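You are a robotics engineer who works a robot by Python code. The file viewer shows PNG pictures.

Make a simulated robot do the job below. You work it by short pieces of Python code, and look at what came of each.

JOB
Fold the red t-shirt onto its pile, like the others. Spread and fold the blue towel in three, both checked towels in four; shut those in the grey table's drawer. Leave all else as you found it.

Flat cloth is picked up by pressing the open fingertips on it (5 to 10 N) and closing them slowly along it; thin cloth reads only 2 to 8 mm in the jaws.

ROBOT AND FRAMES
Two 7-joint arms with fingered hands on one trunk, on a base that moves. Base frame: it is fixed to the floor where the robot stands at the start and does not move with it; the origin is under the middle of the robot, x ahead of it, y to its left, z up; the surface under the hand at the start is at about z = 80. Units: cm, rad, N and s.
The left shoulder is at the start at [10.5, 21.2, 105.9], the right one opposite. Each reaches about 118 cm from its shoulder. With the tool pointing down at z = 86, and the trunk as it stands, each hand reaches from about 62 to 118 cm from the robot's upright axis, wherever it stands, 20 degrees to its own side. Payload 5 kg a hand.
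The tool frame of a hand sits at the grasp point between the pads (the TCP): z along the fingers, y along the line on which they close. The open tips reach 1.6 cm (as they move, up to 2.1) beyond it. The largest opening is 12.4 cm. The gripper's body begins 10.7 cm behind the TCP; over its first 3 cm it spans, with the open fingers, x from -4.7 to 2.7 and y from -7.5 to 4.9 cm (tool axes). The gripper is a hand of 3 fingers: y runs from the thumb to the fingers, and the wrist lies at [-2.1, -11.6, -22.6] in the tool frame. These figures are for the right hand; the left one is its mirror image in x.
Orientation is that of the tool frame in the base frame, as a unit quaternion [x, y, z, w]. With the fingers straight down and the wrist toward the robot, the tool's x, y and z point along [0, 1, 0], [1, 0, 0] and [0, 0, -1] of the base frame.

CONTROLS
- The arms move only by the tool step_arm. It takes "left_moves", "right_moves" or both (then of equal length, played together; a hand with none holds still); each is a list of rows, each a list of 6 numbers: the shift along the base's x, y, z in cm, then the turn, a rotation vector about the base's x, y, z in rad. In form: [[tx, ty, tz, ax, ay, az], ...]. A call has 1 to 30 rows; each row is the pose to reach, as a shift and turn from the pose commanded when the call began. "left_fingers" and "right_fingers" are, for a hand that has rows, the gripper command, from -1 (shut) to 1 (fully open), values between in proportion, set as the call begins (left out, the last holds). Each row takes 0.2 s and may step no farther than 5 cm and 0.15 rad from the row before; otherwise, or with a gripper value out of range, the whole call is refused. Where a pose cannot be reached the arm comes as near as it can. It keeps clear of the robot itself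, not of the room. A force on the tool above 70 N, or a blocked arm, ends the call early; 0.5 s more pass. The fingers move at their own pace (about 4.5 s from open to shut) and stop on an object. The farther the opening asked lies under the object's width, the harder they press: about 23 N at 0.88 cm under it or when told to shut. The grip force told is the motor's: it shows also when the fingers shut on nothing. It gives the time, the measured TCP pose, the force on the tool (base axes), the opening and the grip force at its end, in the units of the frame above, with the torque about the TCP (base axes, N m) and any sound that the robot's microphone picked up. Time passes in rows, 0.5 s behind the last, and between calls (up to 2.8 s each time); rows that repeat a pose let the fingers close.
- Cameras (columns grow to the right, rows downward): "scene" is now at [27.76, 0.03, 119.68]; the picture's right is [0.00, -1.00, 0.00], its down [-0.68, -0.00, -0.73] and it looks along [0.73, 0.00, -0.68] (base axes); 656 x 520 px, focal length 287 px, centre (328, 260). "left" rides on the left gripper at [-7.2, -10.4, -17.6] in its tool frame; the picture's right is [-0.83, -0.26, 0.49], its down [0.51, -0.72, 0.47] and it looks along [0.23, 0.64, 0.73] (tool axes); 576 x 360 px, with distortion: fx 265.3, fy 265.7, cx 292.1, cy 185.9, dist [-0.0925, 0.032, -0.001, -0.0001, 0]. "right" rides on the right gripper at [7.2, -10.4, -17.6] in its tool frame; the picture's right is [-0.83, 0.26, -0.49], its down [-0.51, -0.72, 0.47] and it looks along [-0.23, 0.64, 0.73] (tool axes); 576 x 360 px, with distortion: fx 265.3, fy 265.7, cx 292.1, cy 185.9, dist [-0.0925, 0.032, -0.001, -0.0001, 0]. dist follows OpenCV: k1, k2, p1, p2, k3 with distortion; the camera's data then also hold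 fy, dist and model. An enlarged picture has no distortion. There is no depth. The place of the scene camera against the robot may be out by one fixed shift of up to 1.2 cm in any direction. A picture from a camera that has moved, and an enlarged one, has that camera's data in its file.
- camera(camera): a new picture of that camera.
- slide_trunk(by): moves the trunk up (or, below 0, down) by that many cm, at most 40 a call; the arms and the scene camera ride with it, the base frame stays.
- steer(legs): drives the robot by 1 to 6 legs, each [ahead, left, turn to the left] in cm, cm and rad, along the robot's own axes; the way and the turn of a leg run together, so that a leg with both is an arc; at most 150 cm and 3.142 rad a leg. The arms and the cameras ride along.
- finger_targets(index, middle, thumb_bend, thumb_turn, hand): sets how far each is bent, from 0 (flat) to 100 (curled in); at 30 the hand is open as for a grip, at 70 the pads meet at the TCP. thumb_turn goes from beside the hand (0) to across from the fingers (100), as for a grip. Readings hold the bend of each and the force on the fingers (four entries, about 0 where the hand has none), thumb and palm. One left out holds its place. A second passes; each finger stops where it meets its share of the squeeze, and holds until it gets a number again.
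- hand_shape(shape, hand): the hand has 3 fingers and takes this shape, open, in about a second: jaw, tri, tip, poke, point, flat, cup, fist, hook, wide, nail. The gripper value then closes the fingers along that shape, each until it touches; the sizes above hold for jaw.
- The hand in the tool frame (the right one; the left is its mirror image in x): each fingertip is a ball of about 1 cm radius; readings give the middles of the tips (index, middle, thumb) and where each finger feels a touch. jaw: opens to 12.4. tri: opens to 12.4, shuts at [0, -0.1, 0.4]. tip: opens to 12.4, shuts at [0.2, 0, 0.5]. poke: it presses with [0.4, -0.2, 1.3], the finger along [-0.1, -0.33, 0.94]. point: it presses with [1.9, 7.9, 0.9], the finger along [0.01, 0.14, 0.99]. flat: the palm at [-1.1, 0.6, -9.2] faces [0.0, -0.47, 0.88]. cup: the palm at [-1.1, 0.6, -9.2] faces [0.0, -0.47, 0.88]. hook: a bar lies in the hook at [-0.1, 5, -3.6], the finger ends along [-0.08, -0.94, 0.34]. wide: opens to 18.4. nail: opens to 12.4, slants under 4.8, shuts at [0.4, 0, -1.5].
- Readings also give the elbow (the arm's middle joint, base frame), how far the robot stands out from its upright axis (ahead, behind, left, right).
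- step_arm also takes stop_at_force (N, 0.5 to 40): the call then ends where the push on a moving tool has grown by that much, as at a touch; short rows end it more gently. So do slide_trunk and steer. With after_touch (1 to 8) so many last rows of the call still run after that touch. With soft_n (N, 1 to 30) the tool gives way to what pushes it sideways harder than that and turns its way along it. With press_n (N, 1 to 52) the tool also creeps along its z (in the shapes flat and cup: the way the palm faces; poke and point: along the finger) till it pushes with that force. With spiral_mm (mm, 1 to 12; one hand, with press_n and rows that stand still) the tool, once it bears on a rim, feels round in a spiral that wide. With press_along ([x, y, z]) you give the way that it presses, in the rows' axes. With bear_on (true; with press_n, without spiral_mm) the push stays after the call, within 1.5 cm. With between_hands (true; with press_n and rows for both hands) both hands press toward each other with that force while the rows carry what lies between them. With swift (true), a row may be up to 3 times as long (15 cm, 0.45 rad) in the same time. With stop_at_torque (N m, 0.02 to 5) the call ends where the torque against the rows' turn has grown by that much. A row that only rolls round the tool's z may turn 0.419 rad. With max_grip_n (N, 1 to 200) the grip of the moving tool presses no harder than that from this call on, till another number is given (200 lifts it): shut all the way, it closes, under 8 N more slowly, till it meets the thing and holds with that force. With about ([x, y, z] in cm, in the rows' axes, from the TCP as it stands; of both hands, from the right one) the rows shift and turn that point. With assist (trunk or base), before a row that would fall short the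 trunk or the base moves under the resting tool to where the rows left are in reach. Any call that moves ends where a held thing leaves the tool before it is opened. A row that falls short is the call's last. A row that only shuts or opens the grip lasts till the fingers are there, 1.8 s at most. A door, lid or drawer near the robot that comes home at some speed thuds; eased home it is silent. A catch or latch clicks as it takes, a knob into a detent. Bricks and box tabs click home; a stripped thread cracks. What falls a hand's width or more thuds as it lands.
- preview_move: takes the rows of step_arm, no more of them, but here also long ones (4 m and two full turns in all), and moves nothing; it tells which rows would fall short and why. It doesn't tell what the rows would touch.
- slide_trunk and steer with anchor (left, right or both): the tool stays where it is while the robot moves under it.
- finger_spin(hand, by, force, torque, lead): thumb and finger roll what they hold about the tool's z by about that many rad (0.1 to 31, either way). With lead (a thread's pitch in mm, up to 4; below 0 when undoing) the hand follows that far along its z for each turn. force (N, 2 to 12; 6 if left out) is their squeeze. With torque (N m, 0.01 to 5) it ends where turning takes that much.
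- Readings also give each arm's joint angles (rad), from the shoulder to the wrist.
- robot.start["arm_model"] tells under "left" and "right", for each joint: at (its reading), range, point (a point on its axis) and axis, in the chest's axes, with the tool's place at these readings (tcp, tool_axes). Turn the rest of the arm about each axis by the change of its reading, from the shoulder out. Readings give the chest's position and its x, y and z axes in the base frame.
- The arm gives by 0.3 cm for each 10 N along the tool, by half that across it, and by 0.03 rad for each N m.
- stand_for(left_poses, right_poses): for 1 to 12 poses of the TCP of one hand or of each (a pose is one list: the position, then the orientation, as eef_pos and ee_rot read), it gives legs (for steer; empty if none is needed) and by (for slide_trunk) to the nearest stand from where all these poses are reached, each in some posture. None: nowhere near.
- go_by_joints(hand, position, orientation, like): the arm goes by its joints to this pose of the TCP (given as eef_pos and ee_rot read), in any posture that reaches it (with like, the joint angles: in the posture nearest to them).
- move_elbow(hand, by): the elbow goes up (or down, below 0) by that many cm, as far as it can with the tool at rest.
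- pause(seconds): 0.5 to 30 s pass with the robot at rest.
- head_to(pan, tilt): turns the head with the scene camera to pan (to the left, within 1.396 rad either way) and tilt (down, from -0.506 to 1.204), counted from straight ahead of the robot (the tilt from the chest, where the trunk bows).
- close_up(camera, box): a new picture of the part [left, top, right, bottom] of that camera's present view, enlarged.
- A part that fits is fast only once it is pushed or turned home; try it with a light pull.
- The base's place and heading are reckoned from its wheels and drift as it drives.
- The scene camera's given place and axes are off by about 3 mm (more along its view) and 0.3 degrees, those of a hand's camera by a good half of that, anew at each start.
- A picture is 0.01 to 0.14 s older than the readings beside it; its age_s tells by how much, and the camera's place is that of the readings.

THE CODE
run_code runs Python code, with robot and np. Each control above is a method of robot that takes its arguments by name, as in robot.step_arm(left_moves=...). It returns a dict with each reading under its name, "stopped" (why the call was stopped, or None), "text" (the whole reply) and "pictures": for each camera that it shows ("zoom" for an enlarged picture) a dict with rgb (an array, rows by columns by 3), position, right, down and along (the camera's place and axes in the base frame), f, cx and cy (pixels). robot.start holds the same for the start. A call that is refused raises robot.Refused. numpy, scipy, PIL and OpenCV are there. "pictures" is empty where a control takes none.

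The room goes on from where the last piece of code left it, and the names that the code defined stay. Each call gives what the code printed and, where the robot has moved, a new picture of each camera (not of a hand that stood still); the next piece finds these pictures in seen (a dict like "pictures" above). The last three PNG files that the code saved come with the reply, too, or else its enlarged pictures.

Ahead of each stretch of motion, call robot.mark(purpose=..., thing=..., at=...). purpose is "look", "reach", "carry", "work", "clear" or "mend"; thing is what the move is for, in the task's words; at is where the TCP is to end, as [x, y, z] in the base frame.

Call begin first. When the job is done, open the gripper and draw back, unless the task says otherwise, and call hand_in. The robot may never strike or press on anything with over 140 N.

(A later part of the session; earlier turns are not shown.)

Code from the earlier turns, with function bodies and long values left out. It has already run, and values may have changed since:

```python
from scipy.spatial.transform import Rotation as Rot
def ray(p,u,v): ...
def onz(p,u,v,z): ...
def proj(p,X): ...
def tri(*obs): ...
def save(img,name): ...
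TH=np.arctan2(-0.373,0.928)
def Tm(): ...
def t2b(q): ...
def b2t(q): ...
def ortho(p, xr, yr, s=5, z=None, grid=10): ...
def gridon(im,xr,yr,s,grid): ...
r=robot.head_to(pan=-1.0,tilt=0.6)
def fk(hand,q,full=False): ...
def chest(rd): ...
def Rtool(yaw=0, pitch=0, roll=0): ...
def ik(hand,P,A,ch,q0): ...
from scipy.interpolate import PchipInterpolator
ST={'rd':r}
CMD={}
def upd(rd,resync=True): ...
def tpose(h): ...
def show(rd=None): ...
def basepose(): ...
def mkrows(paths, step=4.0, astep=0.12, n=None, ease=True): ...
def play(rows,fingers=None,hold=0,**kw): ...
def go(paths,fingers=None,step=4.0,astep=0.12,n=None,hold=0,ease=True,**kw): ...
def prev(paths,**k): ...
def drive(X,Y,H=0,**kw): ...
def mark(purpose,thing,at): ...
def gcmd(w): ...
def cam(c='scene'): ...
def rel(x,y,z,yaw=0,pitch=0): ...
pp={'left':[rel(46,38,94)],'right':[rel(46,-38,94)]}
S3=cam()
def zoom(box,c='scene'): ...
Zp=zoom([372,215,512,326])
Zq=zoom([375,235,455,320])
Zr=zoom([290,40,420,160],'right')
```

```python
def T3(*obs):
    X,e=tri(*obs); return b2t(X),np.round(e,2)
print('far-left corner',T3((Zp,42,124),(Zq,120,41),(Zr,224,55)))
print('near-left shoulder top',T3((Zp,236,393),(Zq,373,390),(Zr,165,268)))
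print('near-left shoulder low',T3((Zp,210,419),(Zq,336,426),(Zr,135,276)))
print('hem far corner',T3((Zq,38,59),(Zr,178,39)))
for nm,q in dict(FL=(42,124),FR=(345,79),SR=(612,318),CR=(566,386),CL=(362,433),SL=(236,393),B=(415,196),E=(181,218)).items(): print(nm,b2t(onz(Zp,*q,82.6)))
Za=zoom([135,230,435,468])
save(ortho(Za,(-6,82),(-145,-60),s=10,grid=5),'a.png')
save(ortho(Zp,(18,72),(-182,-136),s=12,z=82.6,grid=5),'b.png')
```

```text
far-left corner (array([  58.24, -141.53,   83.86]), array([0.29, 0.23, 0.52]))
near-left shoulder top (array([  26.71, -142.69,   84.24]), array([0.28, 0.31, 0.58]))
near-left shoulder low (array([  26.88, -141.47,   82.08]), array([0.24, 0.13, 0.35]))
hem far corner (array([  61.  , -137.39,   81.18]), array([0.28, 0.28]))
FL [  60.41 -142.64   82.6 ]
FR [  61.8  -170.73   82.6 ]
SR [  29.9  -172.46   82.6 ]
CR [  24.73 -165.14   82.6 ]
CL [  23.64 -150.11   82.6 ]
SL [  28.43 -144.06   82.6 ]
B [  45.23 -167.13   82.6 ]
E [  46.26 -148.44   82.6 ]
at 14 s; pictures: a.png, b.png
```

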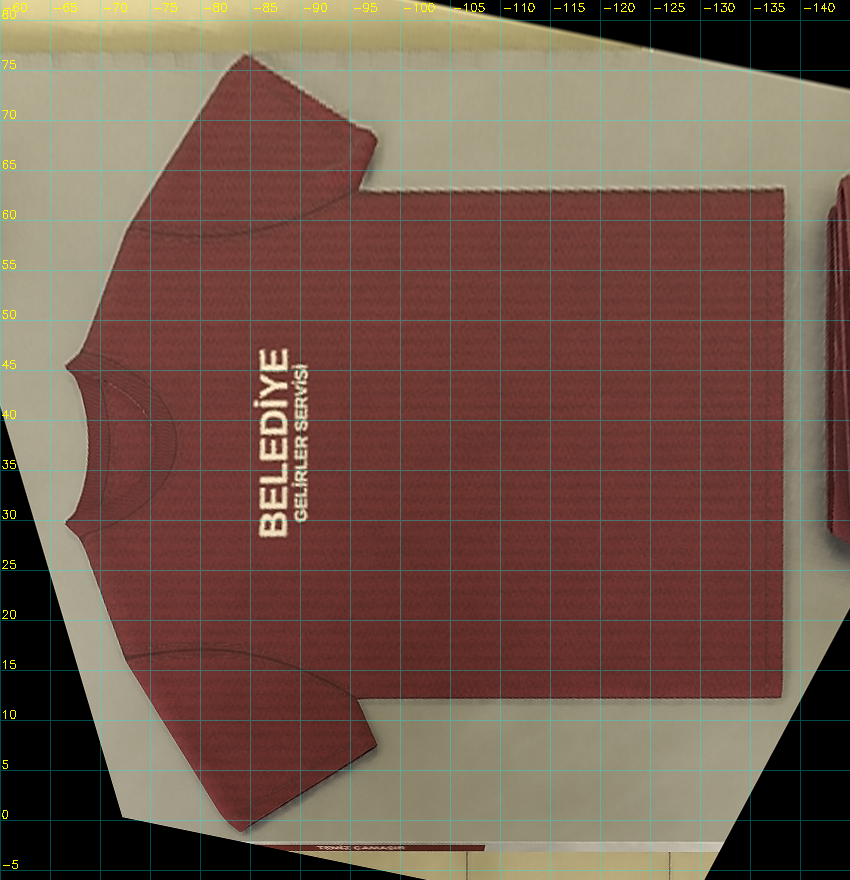

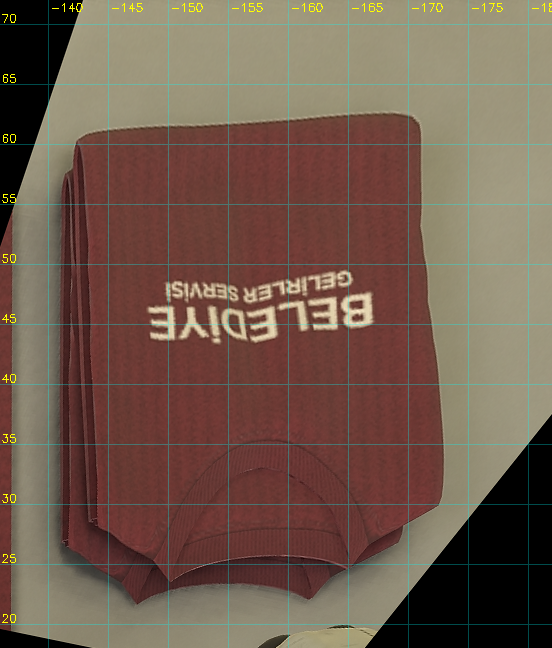

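```python
print(ST['rd']['left_fingertips'],ST['rd']['right_fingertips'])
R0=Rtool()
YL,YR=-73.3,-135.0
prev({'left':[([16,YL+2,91],R0),([23.6,YL,83.3],R0),([48,YL,107],R0),([22,YL,82],R0),([51.6,YL,82],R0),([26,YL,107],R0)],'right':[([16,YR-2,91],R0),([23.6,YR,83.3],R0),([48,YR,107],R0),([22,YR,82],R0),([51.6,YR,82],R0),([26,YR,107],R0)]})
```

```text
[[-0.74, 3.5, 0.49], [1.51, 3.54, 0.48], [0.02, -3.66, 0.41]] [[0.8, 3.46, 0.45], [-1.43, 3.47, 0.49], [0.02, -3.7, 0.43]]
43 rows; every row is in reach
left fingertips at the last pose, as now bent (base frame): [[95.4, -38.7, 106.5], [96.3, -36.6, 106.5], [89.1, -35.4, 106.6]]
right fingertips at the last pose, as now bent (base frame): [[73.0, -94.5, 106.5], [72.2, -96.6, 106.5], [66.1, -92.6, 106.6]]
at 14 s; pictures: scene
```

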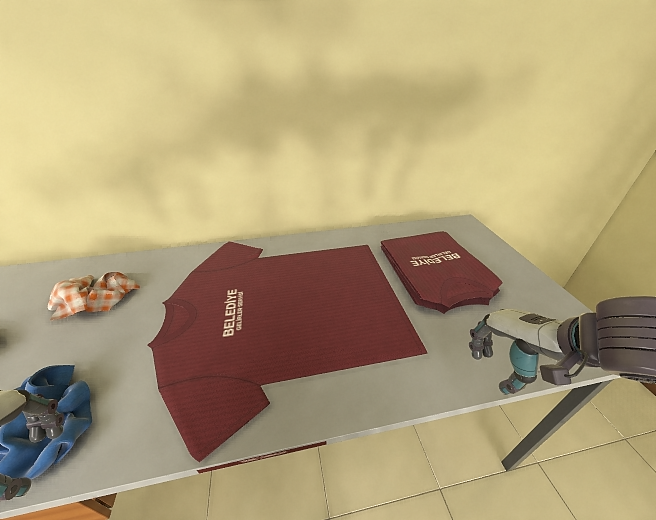

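```python
upd(robot.head_to(pan=0,tilt=0.75))
mark('reach','red t-shirt',[23.6,YL,81.6])
go({'left':[([19,YL+1.5,89],R0),([23.6,YL,83.0],R0)],'right':[([19,YR-1,89],R0),([23.6,YR,83.0],R0)]})
def still(hs,n,**kw):
    a={h+'_moves':[[0]*6]*n for h in hs}
    f=kw.pop('fingers',None)
    if f is not None:
        for h in hs: a[h+'_fingers']=f
    return upd(robot.step_arm(**a,**kw))
still(['left','right'],7,press_n=7); show()
```

```text
t 19.9 stopped None base [ -47.12 -101.85   -0.01]
  left [ 23.56 -73.26  81.56] F [ 0.76 -0.02  7.4 ] w 5.02 gf 0.1 [0.1, 0.0, 0.1, 0.0, 1.2, 0.0] q [ 0.78  0.76 -0.47  1.92  0.5  -1.28  0.6 ]
  right [  23.67 -134.99   82.03] F [-1.04 -0.09  7.2 ] w 4.99 gf 0.0 [0.0, 0.0, 0.1, 0.0, 0.0, 0.0] q [ 1.14  1.07 -1.01  1.89 -2.48  1.03 -2.26]
   ["left joints allow a turn about the tool's z of: [3.665, -1.222]", "right joints allow a turn about the tool's z of: [5.585, -0.524]"]
at 20 s; pictures: scene, right, left
```

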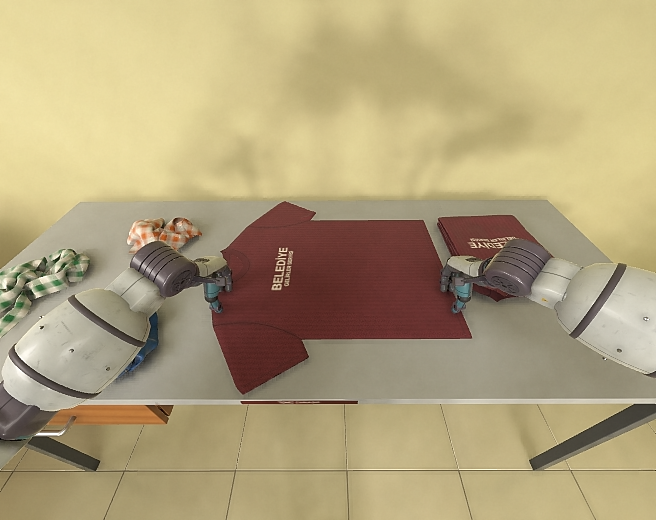

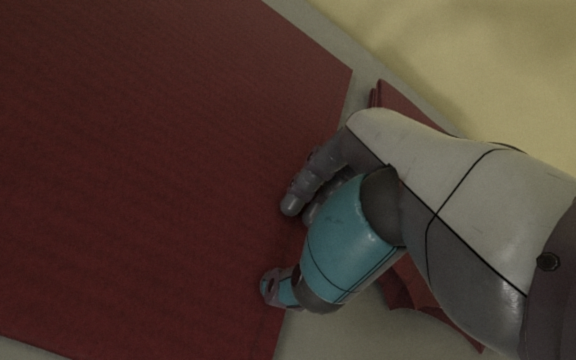

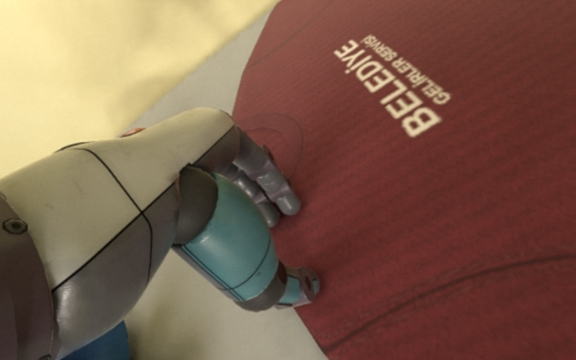

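```python
mark('work','red t-shirt',[23.6,YL,81.6])
still(['left','right'],10,press_n=7,fingers=-1); show()
print(ST['rd']['left_fingertips'],ST['rd']['right_fingertips'])
save(np.hstack([zoom([220,160,400,340],'left')['rgb'],zoom([200,160,380,340],'right')['rgb']]),'a.png')
```

```text
t 24.6 stopped None base [ -47.12 -101.85   -0.01]
  left [ 23.55 -73.37  81.62] F [-1.15 -2.51  6.9 ] w 0.0 gf 23.0 [0.1, 0.0, 0.1, 0.0, 1.2, 0.0] q [ 0.78  0.76 -0.47  1.92  0.5  -1.29  0.6 ]
  right [  23.68 -134.96   82.01] F [0.78 0.74 7.1 ] w 0.0 gf 22.7 [0.0, 0.0, 0.0, 0.0, 0.1, 0.0] q [ 1.14  1.07 -1.01  1.89 -2.48  1.03 -2.26]
   ["left joints allow a turn about the tool's z of: [3.665, -1.222]", "right joints allow a turn about the tool's z of: [5.585, -0.524]"]
[[-0.37, 0.61, 0.48], [1.61, 0.68, 0.46], [0.15, -1.38, 0.4]] [[0.7, 1.16, 0.43], [-1.68, 0.65, 0.49], [-0.01, -0.71, 0.29]]
at 25 s; pictures: scene, right, left, a.png
```

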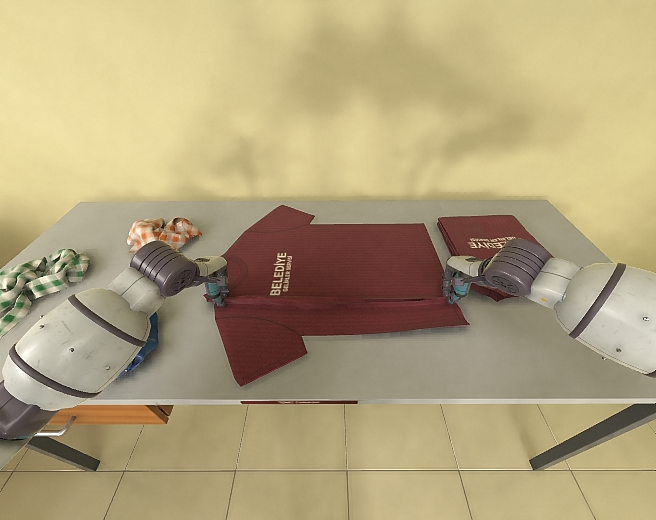

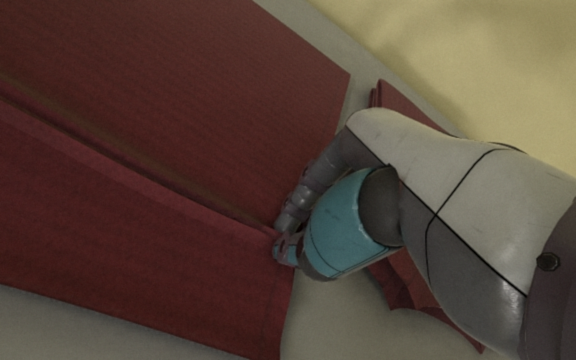

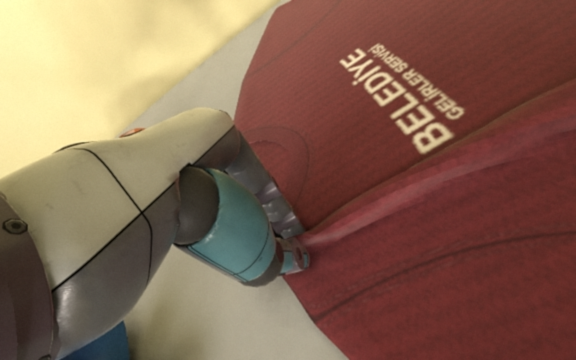

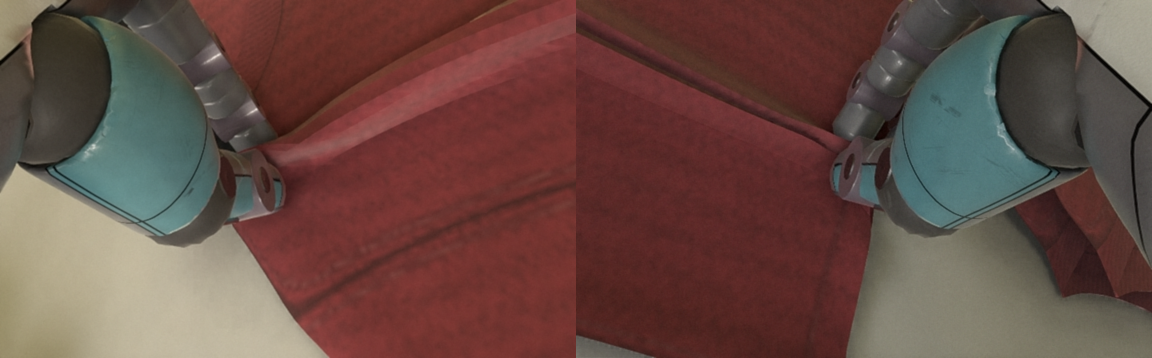

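```python
mark('work','red t-shirt',[48,YL,107])
go({'left':[([25,YL+.2,86],R0),([35,YL+.3,97],R0),([48,YL+.3,107],R0)],'right':[([25,YR-.2,86.4],R0),([35,YR-.3,97.4],R0),([48,YR-.3,107.4],R0)]},step=2.5)
show()
```

```text
t 28.3 stopped None base [ -47.12 -101.85   -0.01]
  left [ 47.99 -72.96 106.57] F [ 0.17 -1.23 -0.6 ] w 0.0 gf 23.4 [0.0, 0.1, 0.0, 0.1, 0.1, 0.0] q [ 1.49  0.49 -0.54  1.28  0.62 -1.47  0.31]
  right [  47.94 -135.33  106.93] F [-0.    1.08 -0.5 ] w 0.0 gf 22.5 [0.0, 0.0, 0.1, 0.0, 0.0, 0.1] q [ 1.68  0.69 -0.96  1.24 -2.2   1.29 -2.72]
   ["left joints allow a turn about the tool's z of: [1.396, -1.396]", "right joints allow a turn about the tool's z of: [1.92, -0.175]"]
at 28 s; pictures: scene, right, left
```

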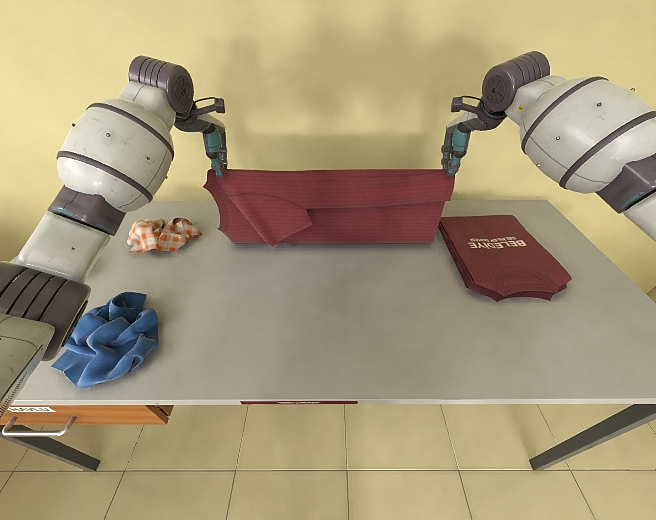

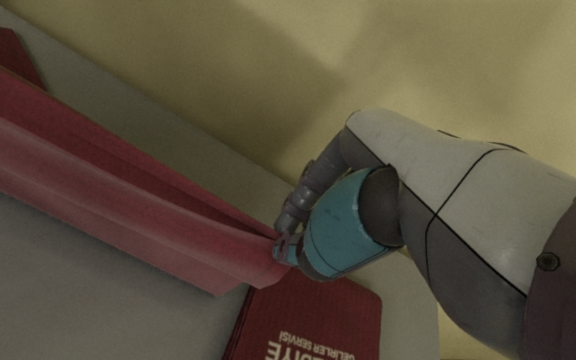

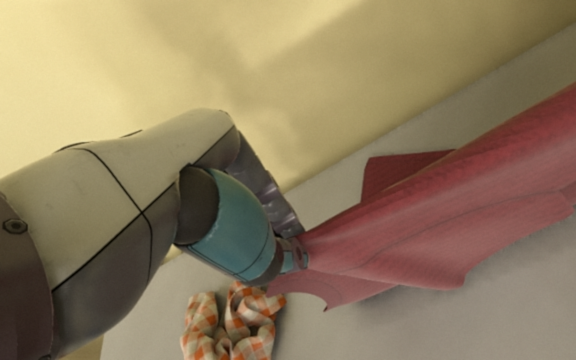

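```python
Zs=zoom([190,130,470,270]); save(Zs['rgb'],'a.png')
ZL=zoom([280,180,576,360],'left'); save(ZL['rgb'],'b.png')
ZR=zoom([100,160,360,320],'right'); save(ZR['rgb'],'c.png')
print(Zs['rgb'].shape,ZL['rgb'].shape,ZR['rgb'].shape)
print('sleeve tip',T3((seen['scene'],272,246),(seen['left'],458,289)))
def onX(p,u,v,X):
    o,d=ray(p,u,v); o=b2t(o); d=d@Tm(); return o+d*(X-o[0])/d[0]
def onY(p,u,v,Y):
    o,d=ray(p,u,v); o=b2t(o); d=d@Tm(); return o+d*(Y-o[1])/d[1]
def onZ(p,u,v,Z=80): return b2t(onz(p,u,v,Z))
print(onZ(seen['scene'],340,243,80.5),onX(seen['scene'],380,204,46),onX(seen['scene'],272,246,46))
```

```text
(520, 656, 3) (358, 576, 3) (358, 576, 3)
sleeve tip (array([ 43.31, -84.12,  83.97]), array([0.4, 0.4]))
[  49.12 -106.41   80.5 ] [  46.   -117.48   97.82] [ 46.   -83.85  81.87]
at 30 s; pictures: a.png, b.png, c.png
```

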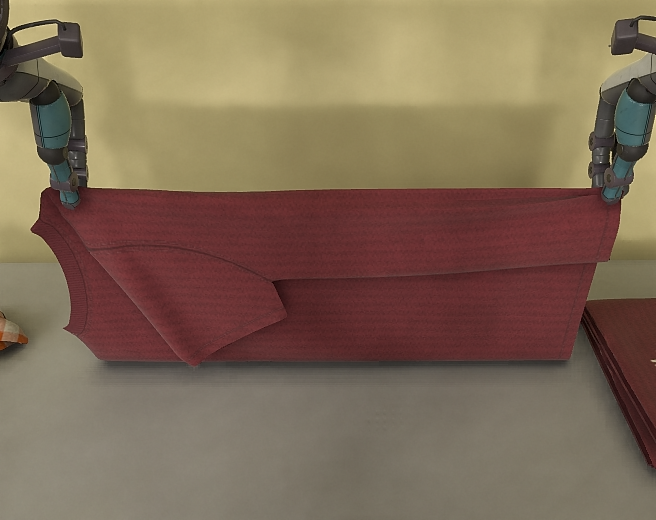

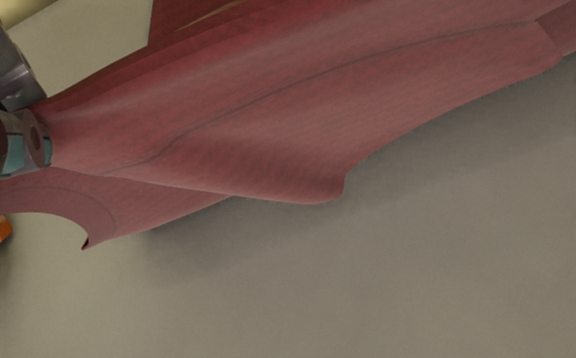

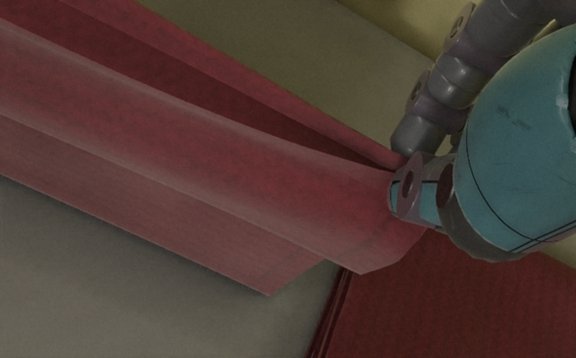

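```python
W=[(43,103.3,0),(37,100.6,0.05),(29.5,95.5,0.1),(24.5,90.5,0.2),(19.5,87.3,0.3),(14,83.2,0.4)]
pp={'left':[([x,YL+.3,z],Rtool(0,p)) for x,z,p in W],'right':[([x,YR-.3,z+.4],Rtool(0,p)) for x,z,p in W]}
prev(pp,step=2.2)
mark('work','red t-shirt',[14,YL,83.2])
go(pp,step=2.2); show()
save(ortho(cam(),(-6,82),(-150,-55),s=8,grid=5),'a.png')
```

```text
20 rows; every row is in reach
left fingertips at the last pose, as now bent (base frame): [[82.1, -32.5, 82.5], [82.9, -30.7, 82.6], [80.5, -31.4, 81.9]]
right fingertips at the last pose, as now bent (base frame): [[59.6, -89.6, 83.3], [58.3, -91.5, 83.0], [57.7, -89.5, 82.6]]
t 35.8 stopped None base [ -47.1  -101.85   -0.01]
  left [ 14.02 -72.95  82.74] F [ 0.11 -0.82  0.  ] w 0.0 gf 23.3 [0.0, 0.0, 0.0, 0.0, 0.1, 0.1] q [ 0.29  0.83 -0.27  2.24  0.04 -0.94  0.84]
  right [  13.9  -135.36   83.17] F [-0.86  0.52  0.4 ] w 0.0 gf 23.0 [0.0, 0.0, 0.1, 0.0, 0.0, 0.1] q [ 0.21  0.47  0.09  2.22 -2.86  0.96 -2.88]
   ["left joints allow a turn about the tool's z of: [4.887, -2.443]", "right joints allow a turn about the tool's z of: [0.0, -0.698]"]
at 36 s; pictures: scene, right, left, a.png
```

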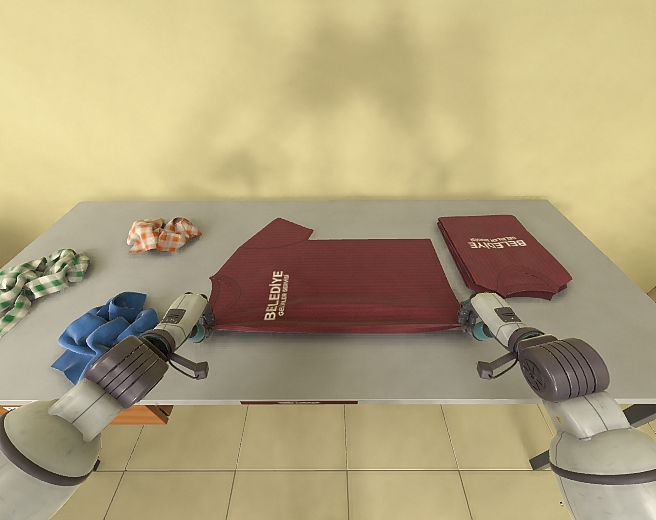

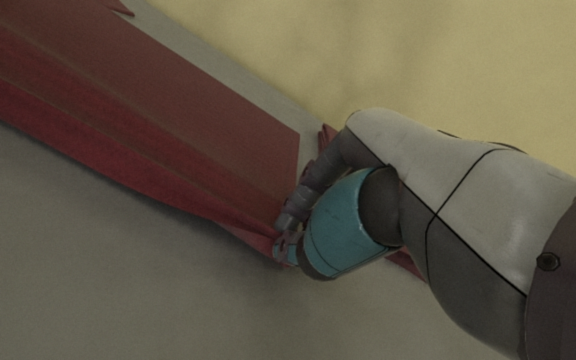

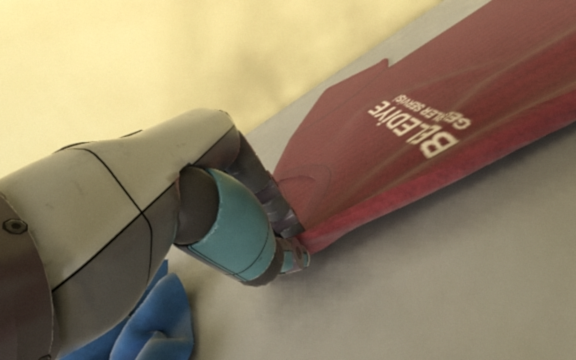

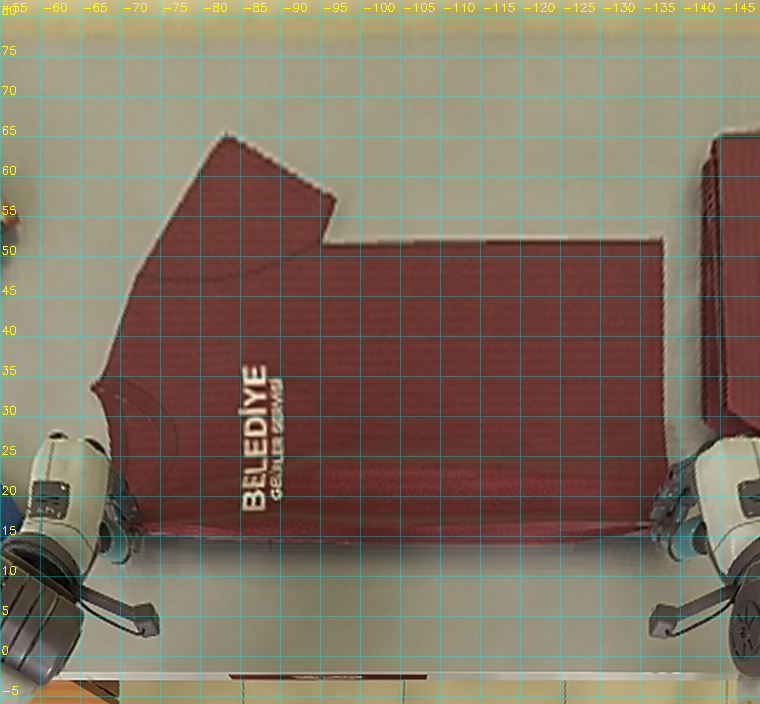

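```python
mark('clear','red t-shirt',[14,YL,90])
Rp=Rtool(0,.4)
go({'left':[([13.6,YL+.3,83.8],Rp)],'right':[([13.6,YR-.3,84.2],Rp)]},fingers={'left':gcmd(5),'right':gcmd(5)},n=5,ease=False)
mark('reach','red t-shirt',[40.3,YL,86])
go({'left':[([13.5,YL+1,89.5],Rtool(0,.3)),([25,YL+1,92],Rtool(0,.1)),([39,YL+.5,87],R0)],'right':[([13.5,YR-1,90],Rtool(0,.3)),([25,YR-.5,92],Rtool(0,.1)),([39,YR,87.4],R0)]})
show()
save(ortho(zoom([150,190,500,400]),(-6,72),(-150,-55),s=9,grid=5),'a.png')
```

```text
t 39.9 stopped None base [ -47.12 -101.85   -0.01]
  left [ 38.97 -72.73  86.63] F [-0.3  0.2  0.5] w 5.09 gf 0.0 [0.1, 0.0, 0.0, 0.1, 0.0, 0.1] q [ 1.1   0.58 -0.51  1.52  0.54 -1.29  0.41]
  right [  38.85 -135.02   87.01] F [ 0.04 -0.09  0.2 ] w 4.99 gf 0.1 [0.0, 0.1, 0.0, 0.0, 0.0, 0.0] q [ 1.19  0.72 -0.68  1.5  -2.45  1.2  -2.67]
   ["left joints allow a turn about the tool's z of: [2.269, -2.793]", "right joints allow a turn about the tool's z of: [2.618, -0.349]"]
at 40 s; pictures: scene, right, left, a.png
```

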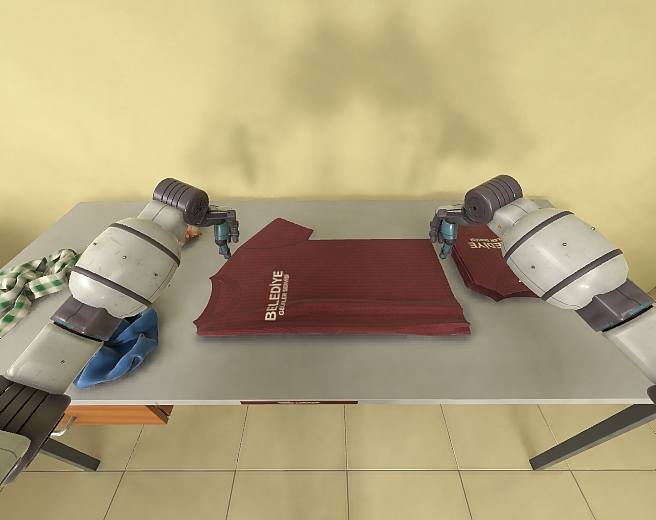

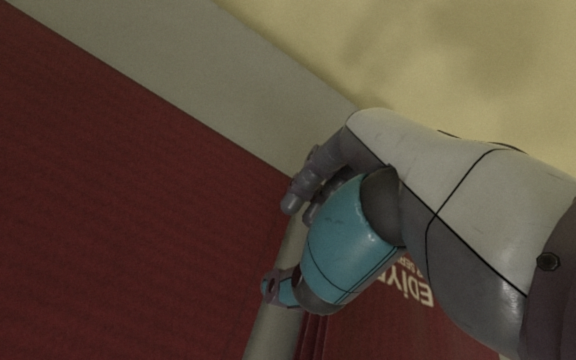

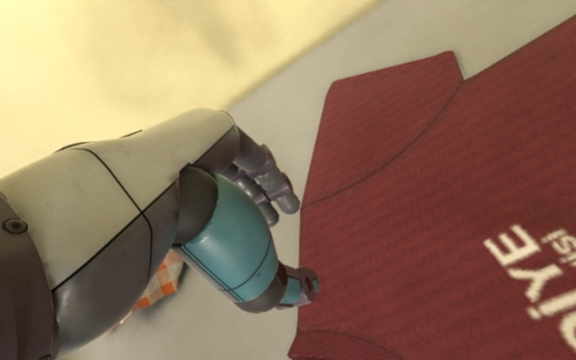

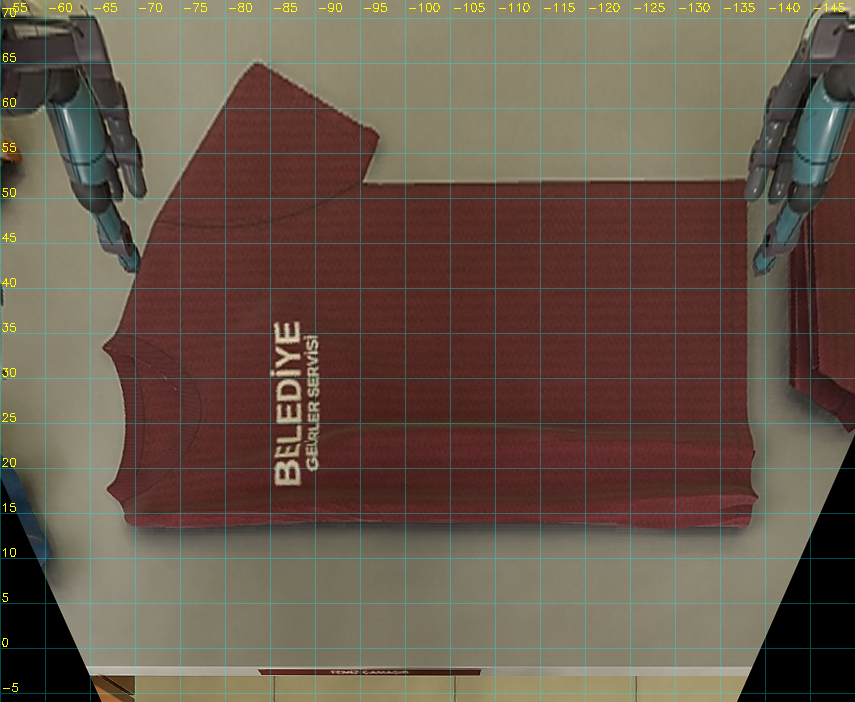

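```python
Z=zoom([380,260,490,347]); a=np.clip(Z['rgb'].astype(float)*1.6,0,255).astype(np.uint8)
Z=zoom([185,255,305,350]); b=np.clip(Z['rgb'].astype(float)*1.6,0,255).astype(np.uint8)
save(np.hstack([b,a]),'a.png')
```

```text
at 40 s; pictures: a.png
```

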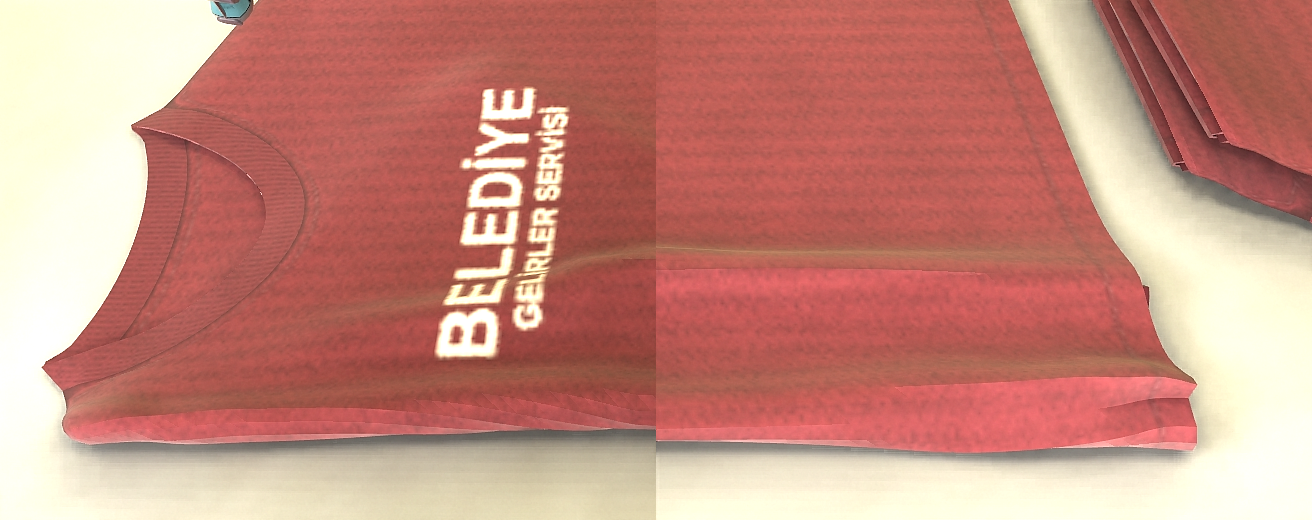

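```python
print('fold1 flare',T3((Zs,610,261),(ZR,360,273)),T3((Zs,286,317),(ZL,560,62)))
XF=39.5; YL=-73.3; YR=-134.8
mark('reach','red t-shirt',[XF,YL,81.6])
go({'left':[([XF,YL,82.8],R0)],'right':[([XF,YR,83.2],R0)]},step=2.5)
still(['left','right'],5,press_n=7); show()
mark('work','red t-shirt',[17,YL,107])
still(['left','right'],9,press_n=7,fingers=-1); show()
W=[(38,86),(28,97),(16,107)]
go({'left':[([x,YL+.3,z],R0) for x,z in W],'right':[([x,YR-.3,z+.4],R0) for x,z in W]},step=2.5); show()
```

```text
fold1 flare (array([  45.78, -137.06,   99.11]), array([0.46, 0.46])) (array([ 44.81, -97.01,  91.04]), array([0.55, 0.55]))
t 42.4 stopped None base [ -47.12 -101.85   -0.01]
  left [ 39.49 -73.23  81.68] F [ 0.26 -0.11  8.2 ] w 4.8 gf 0.2 [0.0, 0.1, 0.0, 0.0, 0.0, 0.1] q [ 1.07  0.55 -0.52  1.45  0.51 -1.21  0.41]
  right [  39.44 -134.8    82.04] F [ 1.26 -0.46  6.2 ] w 5.06 gf 0.0 [0.0, 0.0, 0.0, 0.1, 0.0, 0.0] q [ 1.18  0.72 -0.76  1.44 -2.47  1.09 -2.63]
   ["left joints allow a turn about the tool's z of: [1.92, -2.443]", "right joints allow a turn about the tool's z of: [2.443, -0.349]"]
t 46.7 stopped None base [ -47.12 -101.85   -0.01]
  left [ 39.5  -73.18  81.69] F [0.67 1.56 7.5 ] w 0.0 gf 22.8 [0.1, 0.0, 0.0, 0.0, 0.0, 0.0] q [ 1.07  0.55 -0.52  1.45  0.51 -1.21  0.4 ]
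  right [  39.39 -134.65   82.1 ] F [0.46 2.88 7.  ] w 0.0 gf 23.0 [0.1, 0.0, 0.0, 0.1, 0.1, 0.0] q [ 1.18  0.72 -0.76  1.44 -2.46  1.09 -2.63]
   ["left joints allow a turn about the tool's z of: [1.92, -2.443]", "right joints allow a turn about the tool's z of: [2.443, -0.349]"]
t 50.4 stopped None base [ -47.12 -101.85   -0.01]
  left [ 16.04 -73.1  106.5 ] F [ 0.   -0.54 -0.5 ] w 0.0 gf 22.8 [0.0, 0.0, 0.0, 0.1, 0.0, 0.0] q [ 1.    0.84 -0.27  2.24  0.79 -1.78  0.67]
  right [  16.03 -135.23  106.79] F [-0.08  0.72 -0.6 ] w 0.0 gf 23.7 [0.0, 0.1, 0.0, 0.1, 0.0, 0.0] q [ 1.15  1.17 -0.54  2.21 -2.15  1.49 -2.35]
   ["left joints allow a turn about the tool's z of: [3.84, -1.92]", "right joints allow a turn about the tool's z of: [5.411, -0.524]"]
at 51 s; pictures: scene, right, left
```

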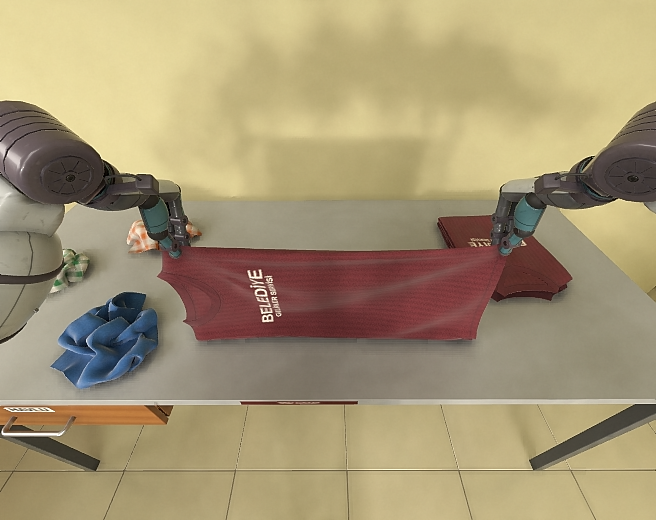

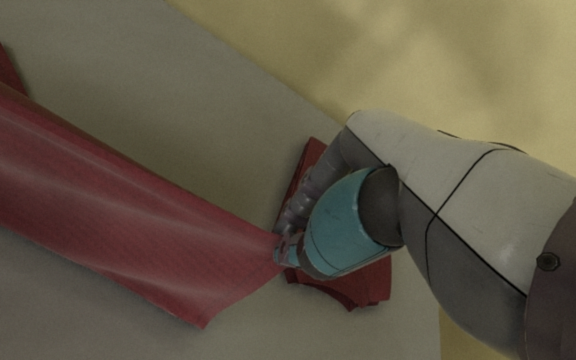

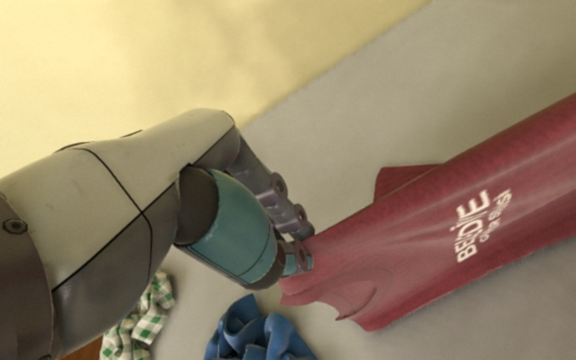

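```python
print(onZ(seen['left'],379,168,80.4),onZ(seen['left'],440,164,80.4),onZ(seen['left'],374,198,80.4))
print([onZ(seen['scene'],*q,80.8) for q in[(198,340),(330,338),(476,340)]])
print(onZ(seen['right'],22,88,80.4),onZ(seen['right'],0,45,80.4))
a=zoom([330,140,500,246],'left')['rgb'];b=zoom([0,20,200,145],'right')['rgb']
save(np.clip(np.hstack([a,b]).astype(float)*1.3,0,255).astype(np.uint8),'a.png')
```

```text
[ 35.96 -84.38  80.4 ] [ 30.14 -93.32  80.4 ] [ 30.77 -80.61  80.4 ]
[array([ 11.77, -70.44,  80.8 ]), array([  12.22, -102.68,   80.8 ]), array([  11.56, -138.33,   80.8 ])]
[ 31.28 -92.79  80.4 ] [ 36.47 -84.87  80.4 ]
at 52 s; pictures: a.png
```

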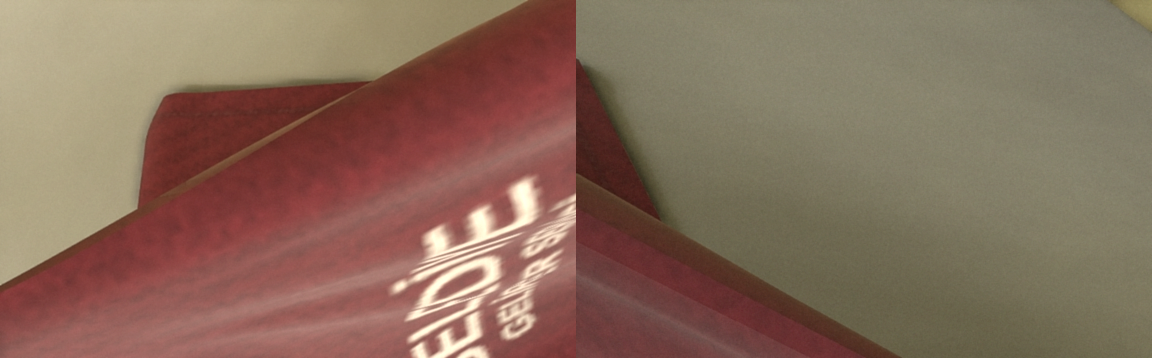

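```python
W=[(20.5,103.5,-.03),(25,100,-.08),(27.5,95,-.15),(30,90.5,-.22),(35,87,-.3),(39.8,83.6,-.35)]
pp={'left':[([x,YL+.3,z],Rtool(0,p)) for x,z,p in W],'right':[([x,YR-.3,z+.4],Rtool(0,p)) for x,z,p in W]}
prev(pp,step=2.2)
mark('work','red t-shirt',[39.8,YL,83.6])
go(pp,step=2.2); show()
save(ortho(zoom([150,190,500,400]),(-6,60),(-150,-55),s=9,grid=5),'a.png')
```

```text
17 rows; every row is in reach
left fingertips at the last pose, as now bent (base frame): [[105.0, -42.7, 82.6], [106.2, -40.3, 82.7], [103.7, -41.1, 83.3]]
right fingertips at the last pose, as now bent (base frame): [[83.0, -99.0, 82.6], [81.9, -101.0, 82.9], [81.2, -99.1, 83.4]]
t 56.0 stopped None base [ -47.12 -101.85   -0.01]
  left [ 39.8  -73.08  83.18] F [-0.26 -0.43  0.  ] w 0.0 gf 23.1 [0.0, 0.0, 0.0, 0.0, 0.1, 0.0] q [ 1.28  0.47 -0.57  1.17  0.66 -1.5   0.28]
  right [  39.83 -135.3    83.53] F [ 1.04  1.17 -0.5 ] w 0.0 gf 22.8 [0.0, 0.0, 0.0, 0.0, 0.1, 0.1] q [ 1.39  0.6  -0.82  1.13 -2.26  1.39 -2.83]
   ["left joints allow a turn about the tool's z of: [1.222, -1.745]", "right joints allow a turn about the tool's z of: [1.745, -0.175]"]
at 56 s; pictures: scene, right, left, a.png
```

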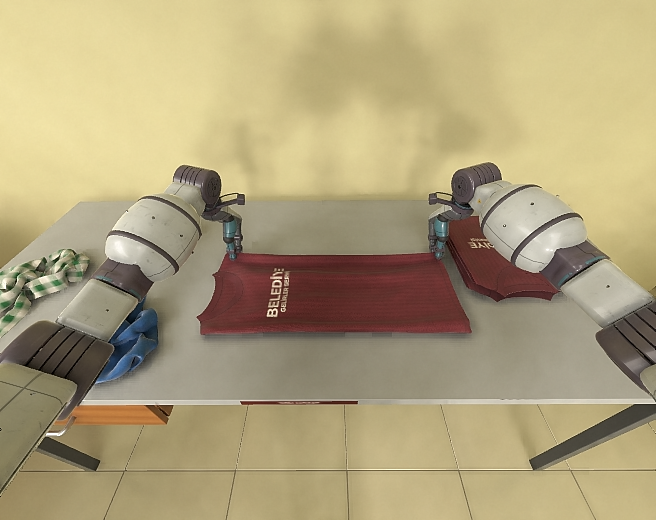

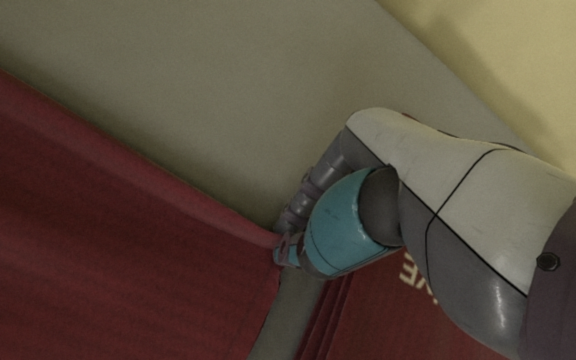

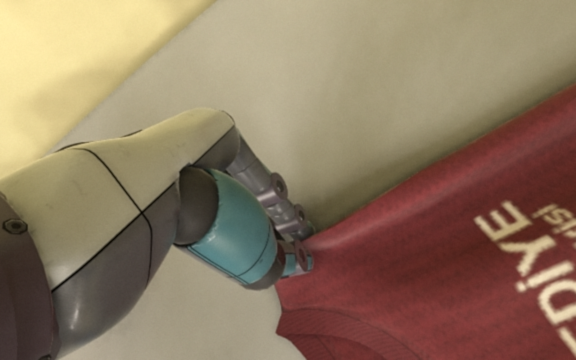

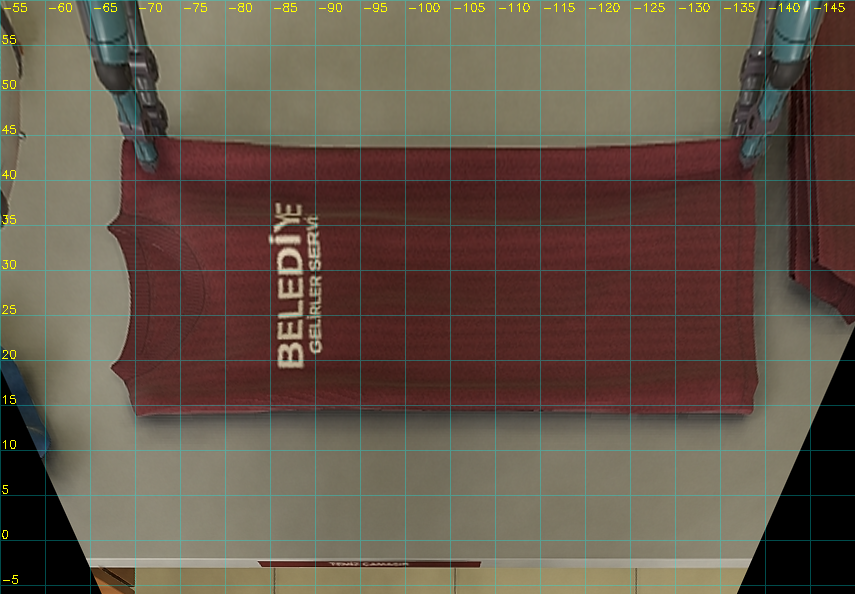

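```python
mark('clear','red t-shirt',[40,YL,93])
Rp=Rtool(0,-.35)
go({'left':[([40.2,YL+.3,84.3],Rp)],'right':[([40.2,YR-.3,84.7],Rp)]},fingers={'left':gcmd(6),'right':gcmd(6)},n=5,ease=False)
go({'left':[([40.3,YL+1,89.5],Rtool(0,-.25)),([39,YL+1,94],Rtool(-.15,-.1))],'right':[([40.3,YR-1,90],Rtool(0,-.25)),([37,YR-1,94],Rtool(-.15,-.1))]})
show()
Zt=zoom([170,215,500,380]); save(ortho(Zt,(5,50),(-150,-55),s=10,z=81,grid=5),'a.png')
Rm=Rtool(-np.pi/2)
for yb in (-103,-90,-75):
  prev({'left':[([38,-95,92],Rm),([38,-103,83],Rm),([38,yb,117],Rm)],'right':[([17,-110,92],Rm),([17,-103,83],Rm),([17,yb,117],Rm)]})
```

```text
t 59.3 stopped None base [ -47.12 -101.85   -0.01]
  left [ 39.   -72.31  93.63] F [0.19 0.07 0.  ] w 6.02 gf 0.0 [0.1, 0.0, 0.0, 0.0, 0.0, 0.1] q [ 1.23  0.59 -0.51  1.48  0.72 -1.44  0.22]
  right [  37.04 -135.97   93.45] F [ 0.41  0.06 -0.3 ] w 6.0 gf 0.0 [0.0, 0.0, 0.0, 0.1, 0.0, 0.0] q [ 1.31  0.77 -0.75  1.55 -2.39  1.4  -2.5 ]
   ["left joints allow a turn about the tool's z of: [1.92, -2.618]", "right joints allow a turn about the tool's z of: [2.618, -0.349]"]
26 rows; every row is in reach
left fingertips at the last pose, as now bent (base frame): [[90.3, -72.2, 116.1], [92.5, -73.1, 116.1], [94.1, -65.0, 116.2]]
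right fingertips at the last pose, as now bent (base frame): [[72.3, -65.1, 115.9], [70.0, -64.2, 115.9], [74.5, -57.3, 116.2]]
28 rows; right hand would fall short: row 23, 24, 25, 26 (row 23: the arm would meet the other arm; short by 2.9 cm and 0.0 rad; another posture of the arm reaches the last pose; with assist the robot looks for a place from which the rows are in reach)
left fingertips at the last pose, as now bent (base frame): [[95.1, -60.1, 116.1], [97.4, -61.0, 116.1], [98.9, -52.9, 116.2]]
right fingertips at the last pose, as now bent (base frame): [[77.1, -53.0, 115.9], [74.9, -52.1, 115.9], [79.4, -45.2, 116.2]]
30 rows; right hand would fall short: row 23, 24, 25, 26, 27, 28, 29, 30 (row 23: the arm would meet the other arm; short by 2.9 cm and 0.0 rad; the last pose is in reach with the trunk moved by -5.0 cm; with assist the robot looks for a place from which the rows are in reach)
left fingertips at the last pose, as now bent (base frame): [[100.7, -46.2, 116.1], [103.0, -47.1, 116.1], [104.5, -39.0, 116.2]]
right fingertips at the last pose, as now bent (base frame): [[82.7, -39.1, 115.9], [80.5, -38.2, 115.9], [85.0, -31.3, 116.2]]
at 59 s; pictures: scene, right, left, a.png
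```

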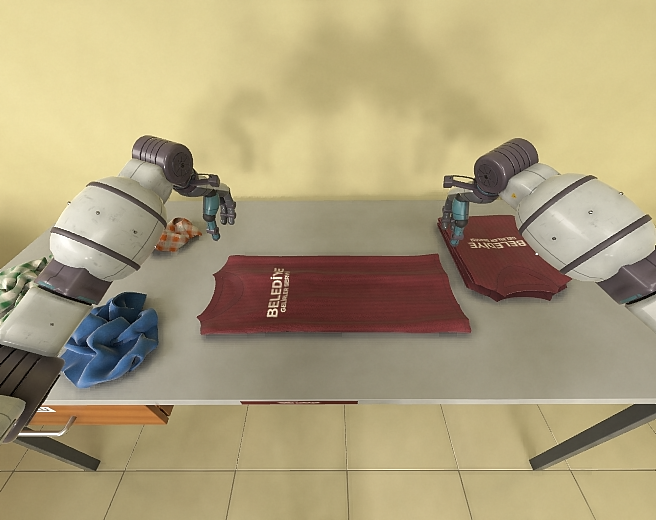

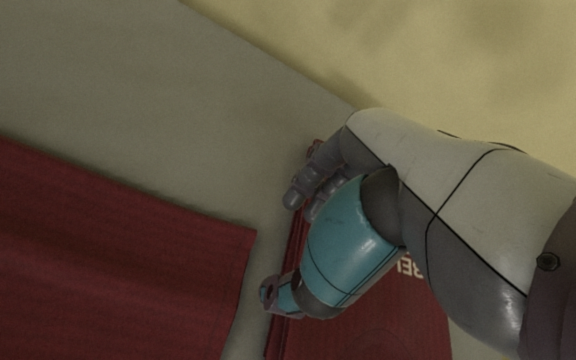

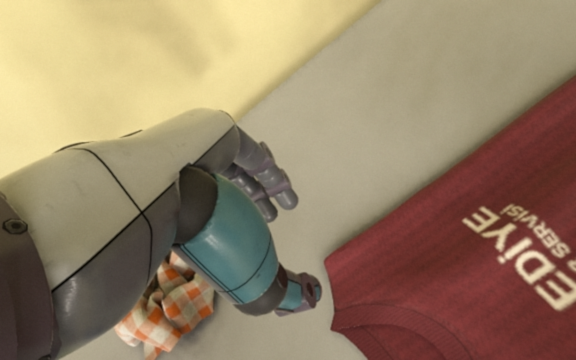

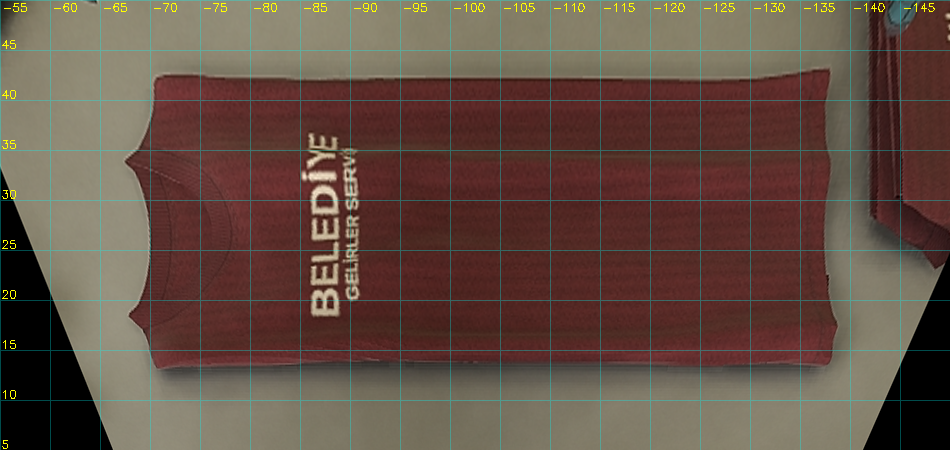

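```python
XN,XFa,YM=17.2,37.4,-102.8
def pair(cx,cy,z,yaw,pitch=0,half=None,dz=.4):
    half=(XFa-XN)/2 if half is None else half
    u=np.array([-np.sin(yaw),np.cos(yaw)])*half
    return ([cx+u[0],cy+u[1],z],Rtool(yaw,pitch)),([cx-u[0],cy-u[1],z+dz],Rtool(yaw,pitch))
def pairs(L):
    P=[pair(*a) for a in L]; return {'left':[p[0] for p in P],'right':[p[1] for p in P]}
cx=(XN+XFa)/2; h=-np.pi/2
for yb,pt in ((-90,-.4),(-95,-.3)):
    pp=pairs([(cx,YM,90,h),(cx,YM,83,h),(cx,yb,119,h,pt),(cx,-100,121,h*.66,pt*.66),(cx-1,-104,122,h*.33,pt*.33),(cx-2,-108,122,0,0)])
    prev(pp)
```

```text
38 rows; right hand would fall short: row 19 (row 19: the arm would meet the other arm; short by 0.5 cm and 0.0 rad; another posture of the arm reaches the last pose; with assist the robot looks for a place from which the rows are in reach)
left fingertips at the last pose, as now bent (base frame): [[86.1, -61.6, 121.1], [87.0, -59.3, 121.1], [78.9, -57.8, 121.2]]
right fingertips at the last pose, as now bent (base frame): [[79.1, -78.9, 121.3], [78.2, -81.1, 121.3], [71.3, -76.7, 121.6]]
38 rows; every row is in reach
left fingertips at the last pose, as now bent (base frame): [[86.1, -61.6, 121.1], [87.0, -59.3, 121.1], [78.9, -57.8, 121.2]]
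right fingertips at the last pose, as now bent (base frame): [[79.1, -78.9, 121.3], [78.2, -81.1, 121.3], [71.3, -76.7, 121.6]]
at 59 s; pictures: scene
```

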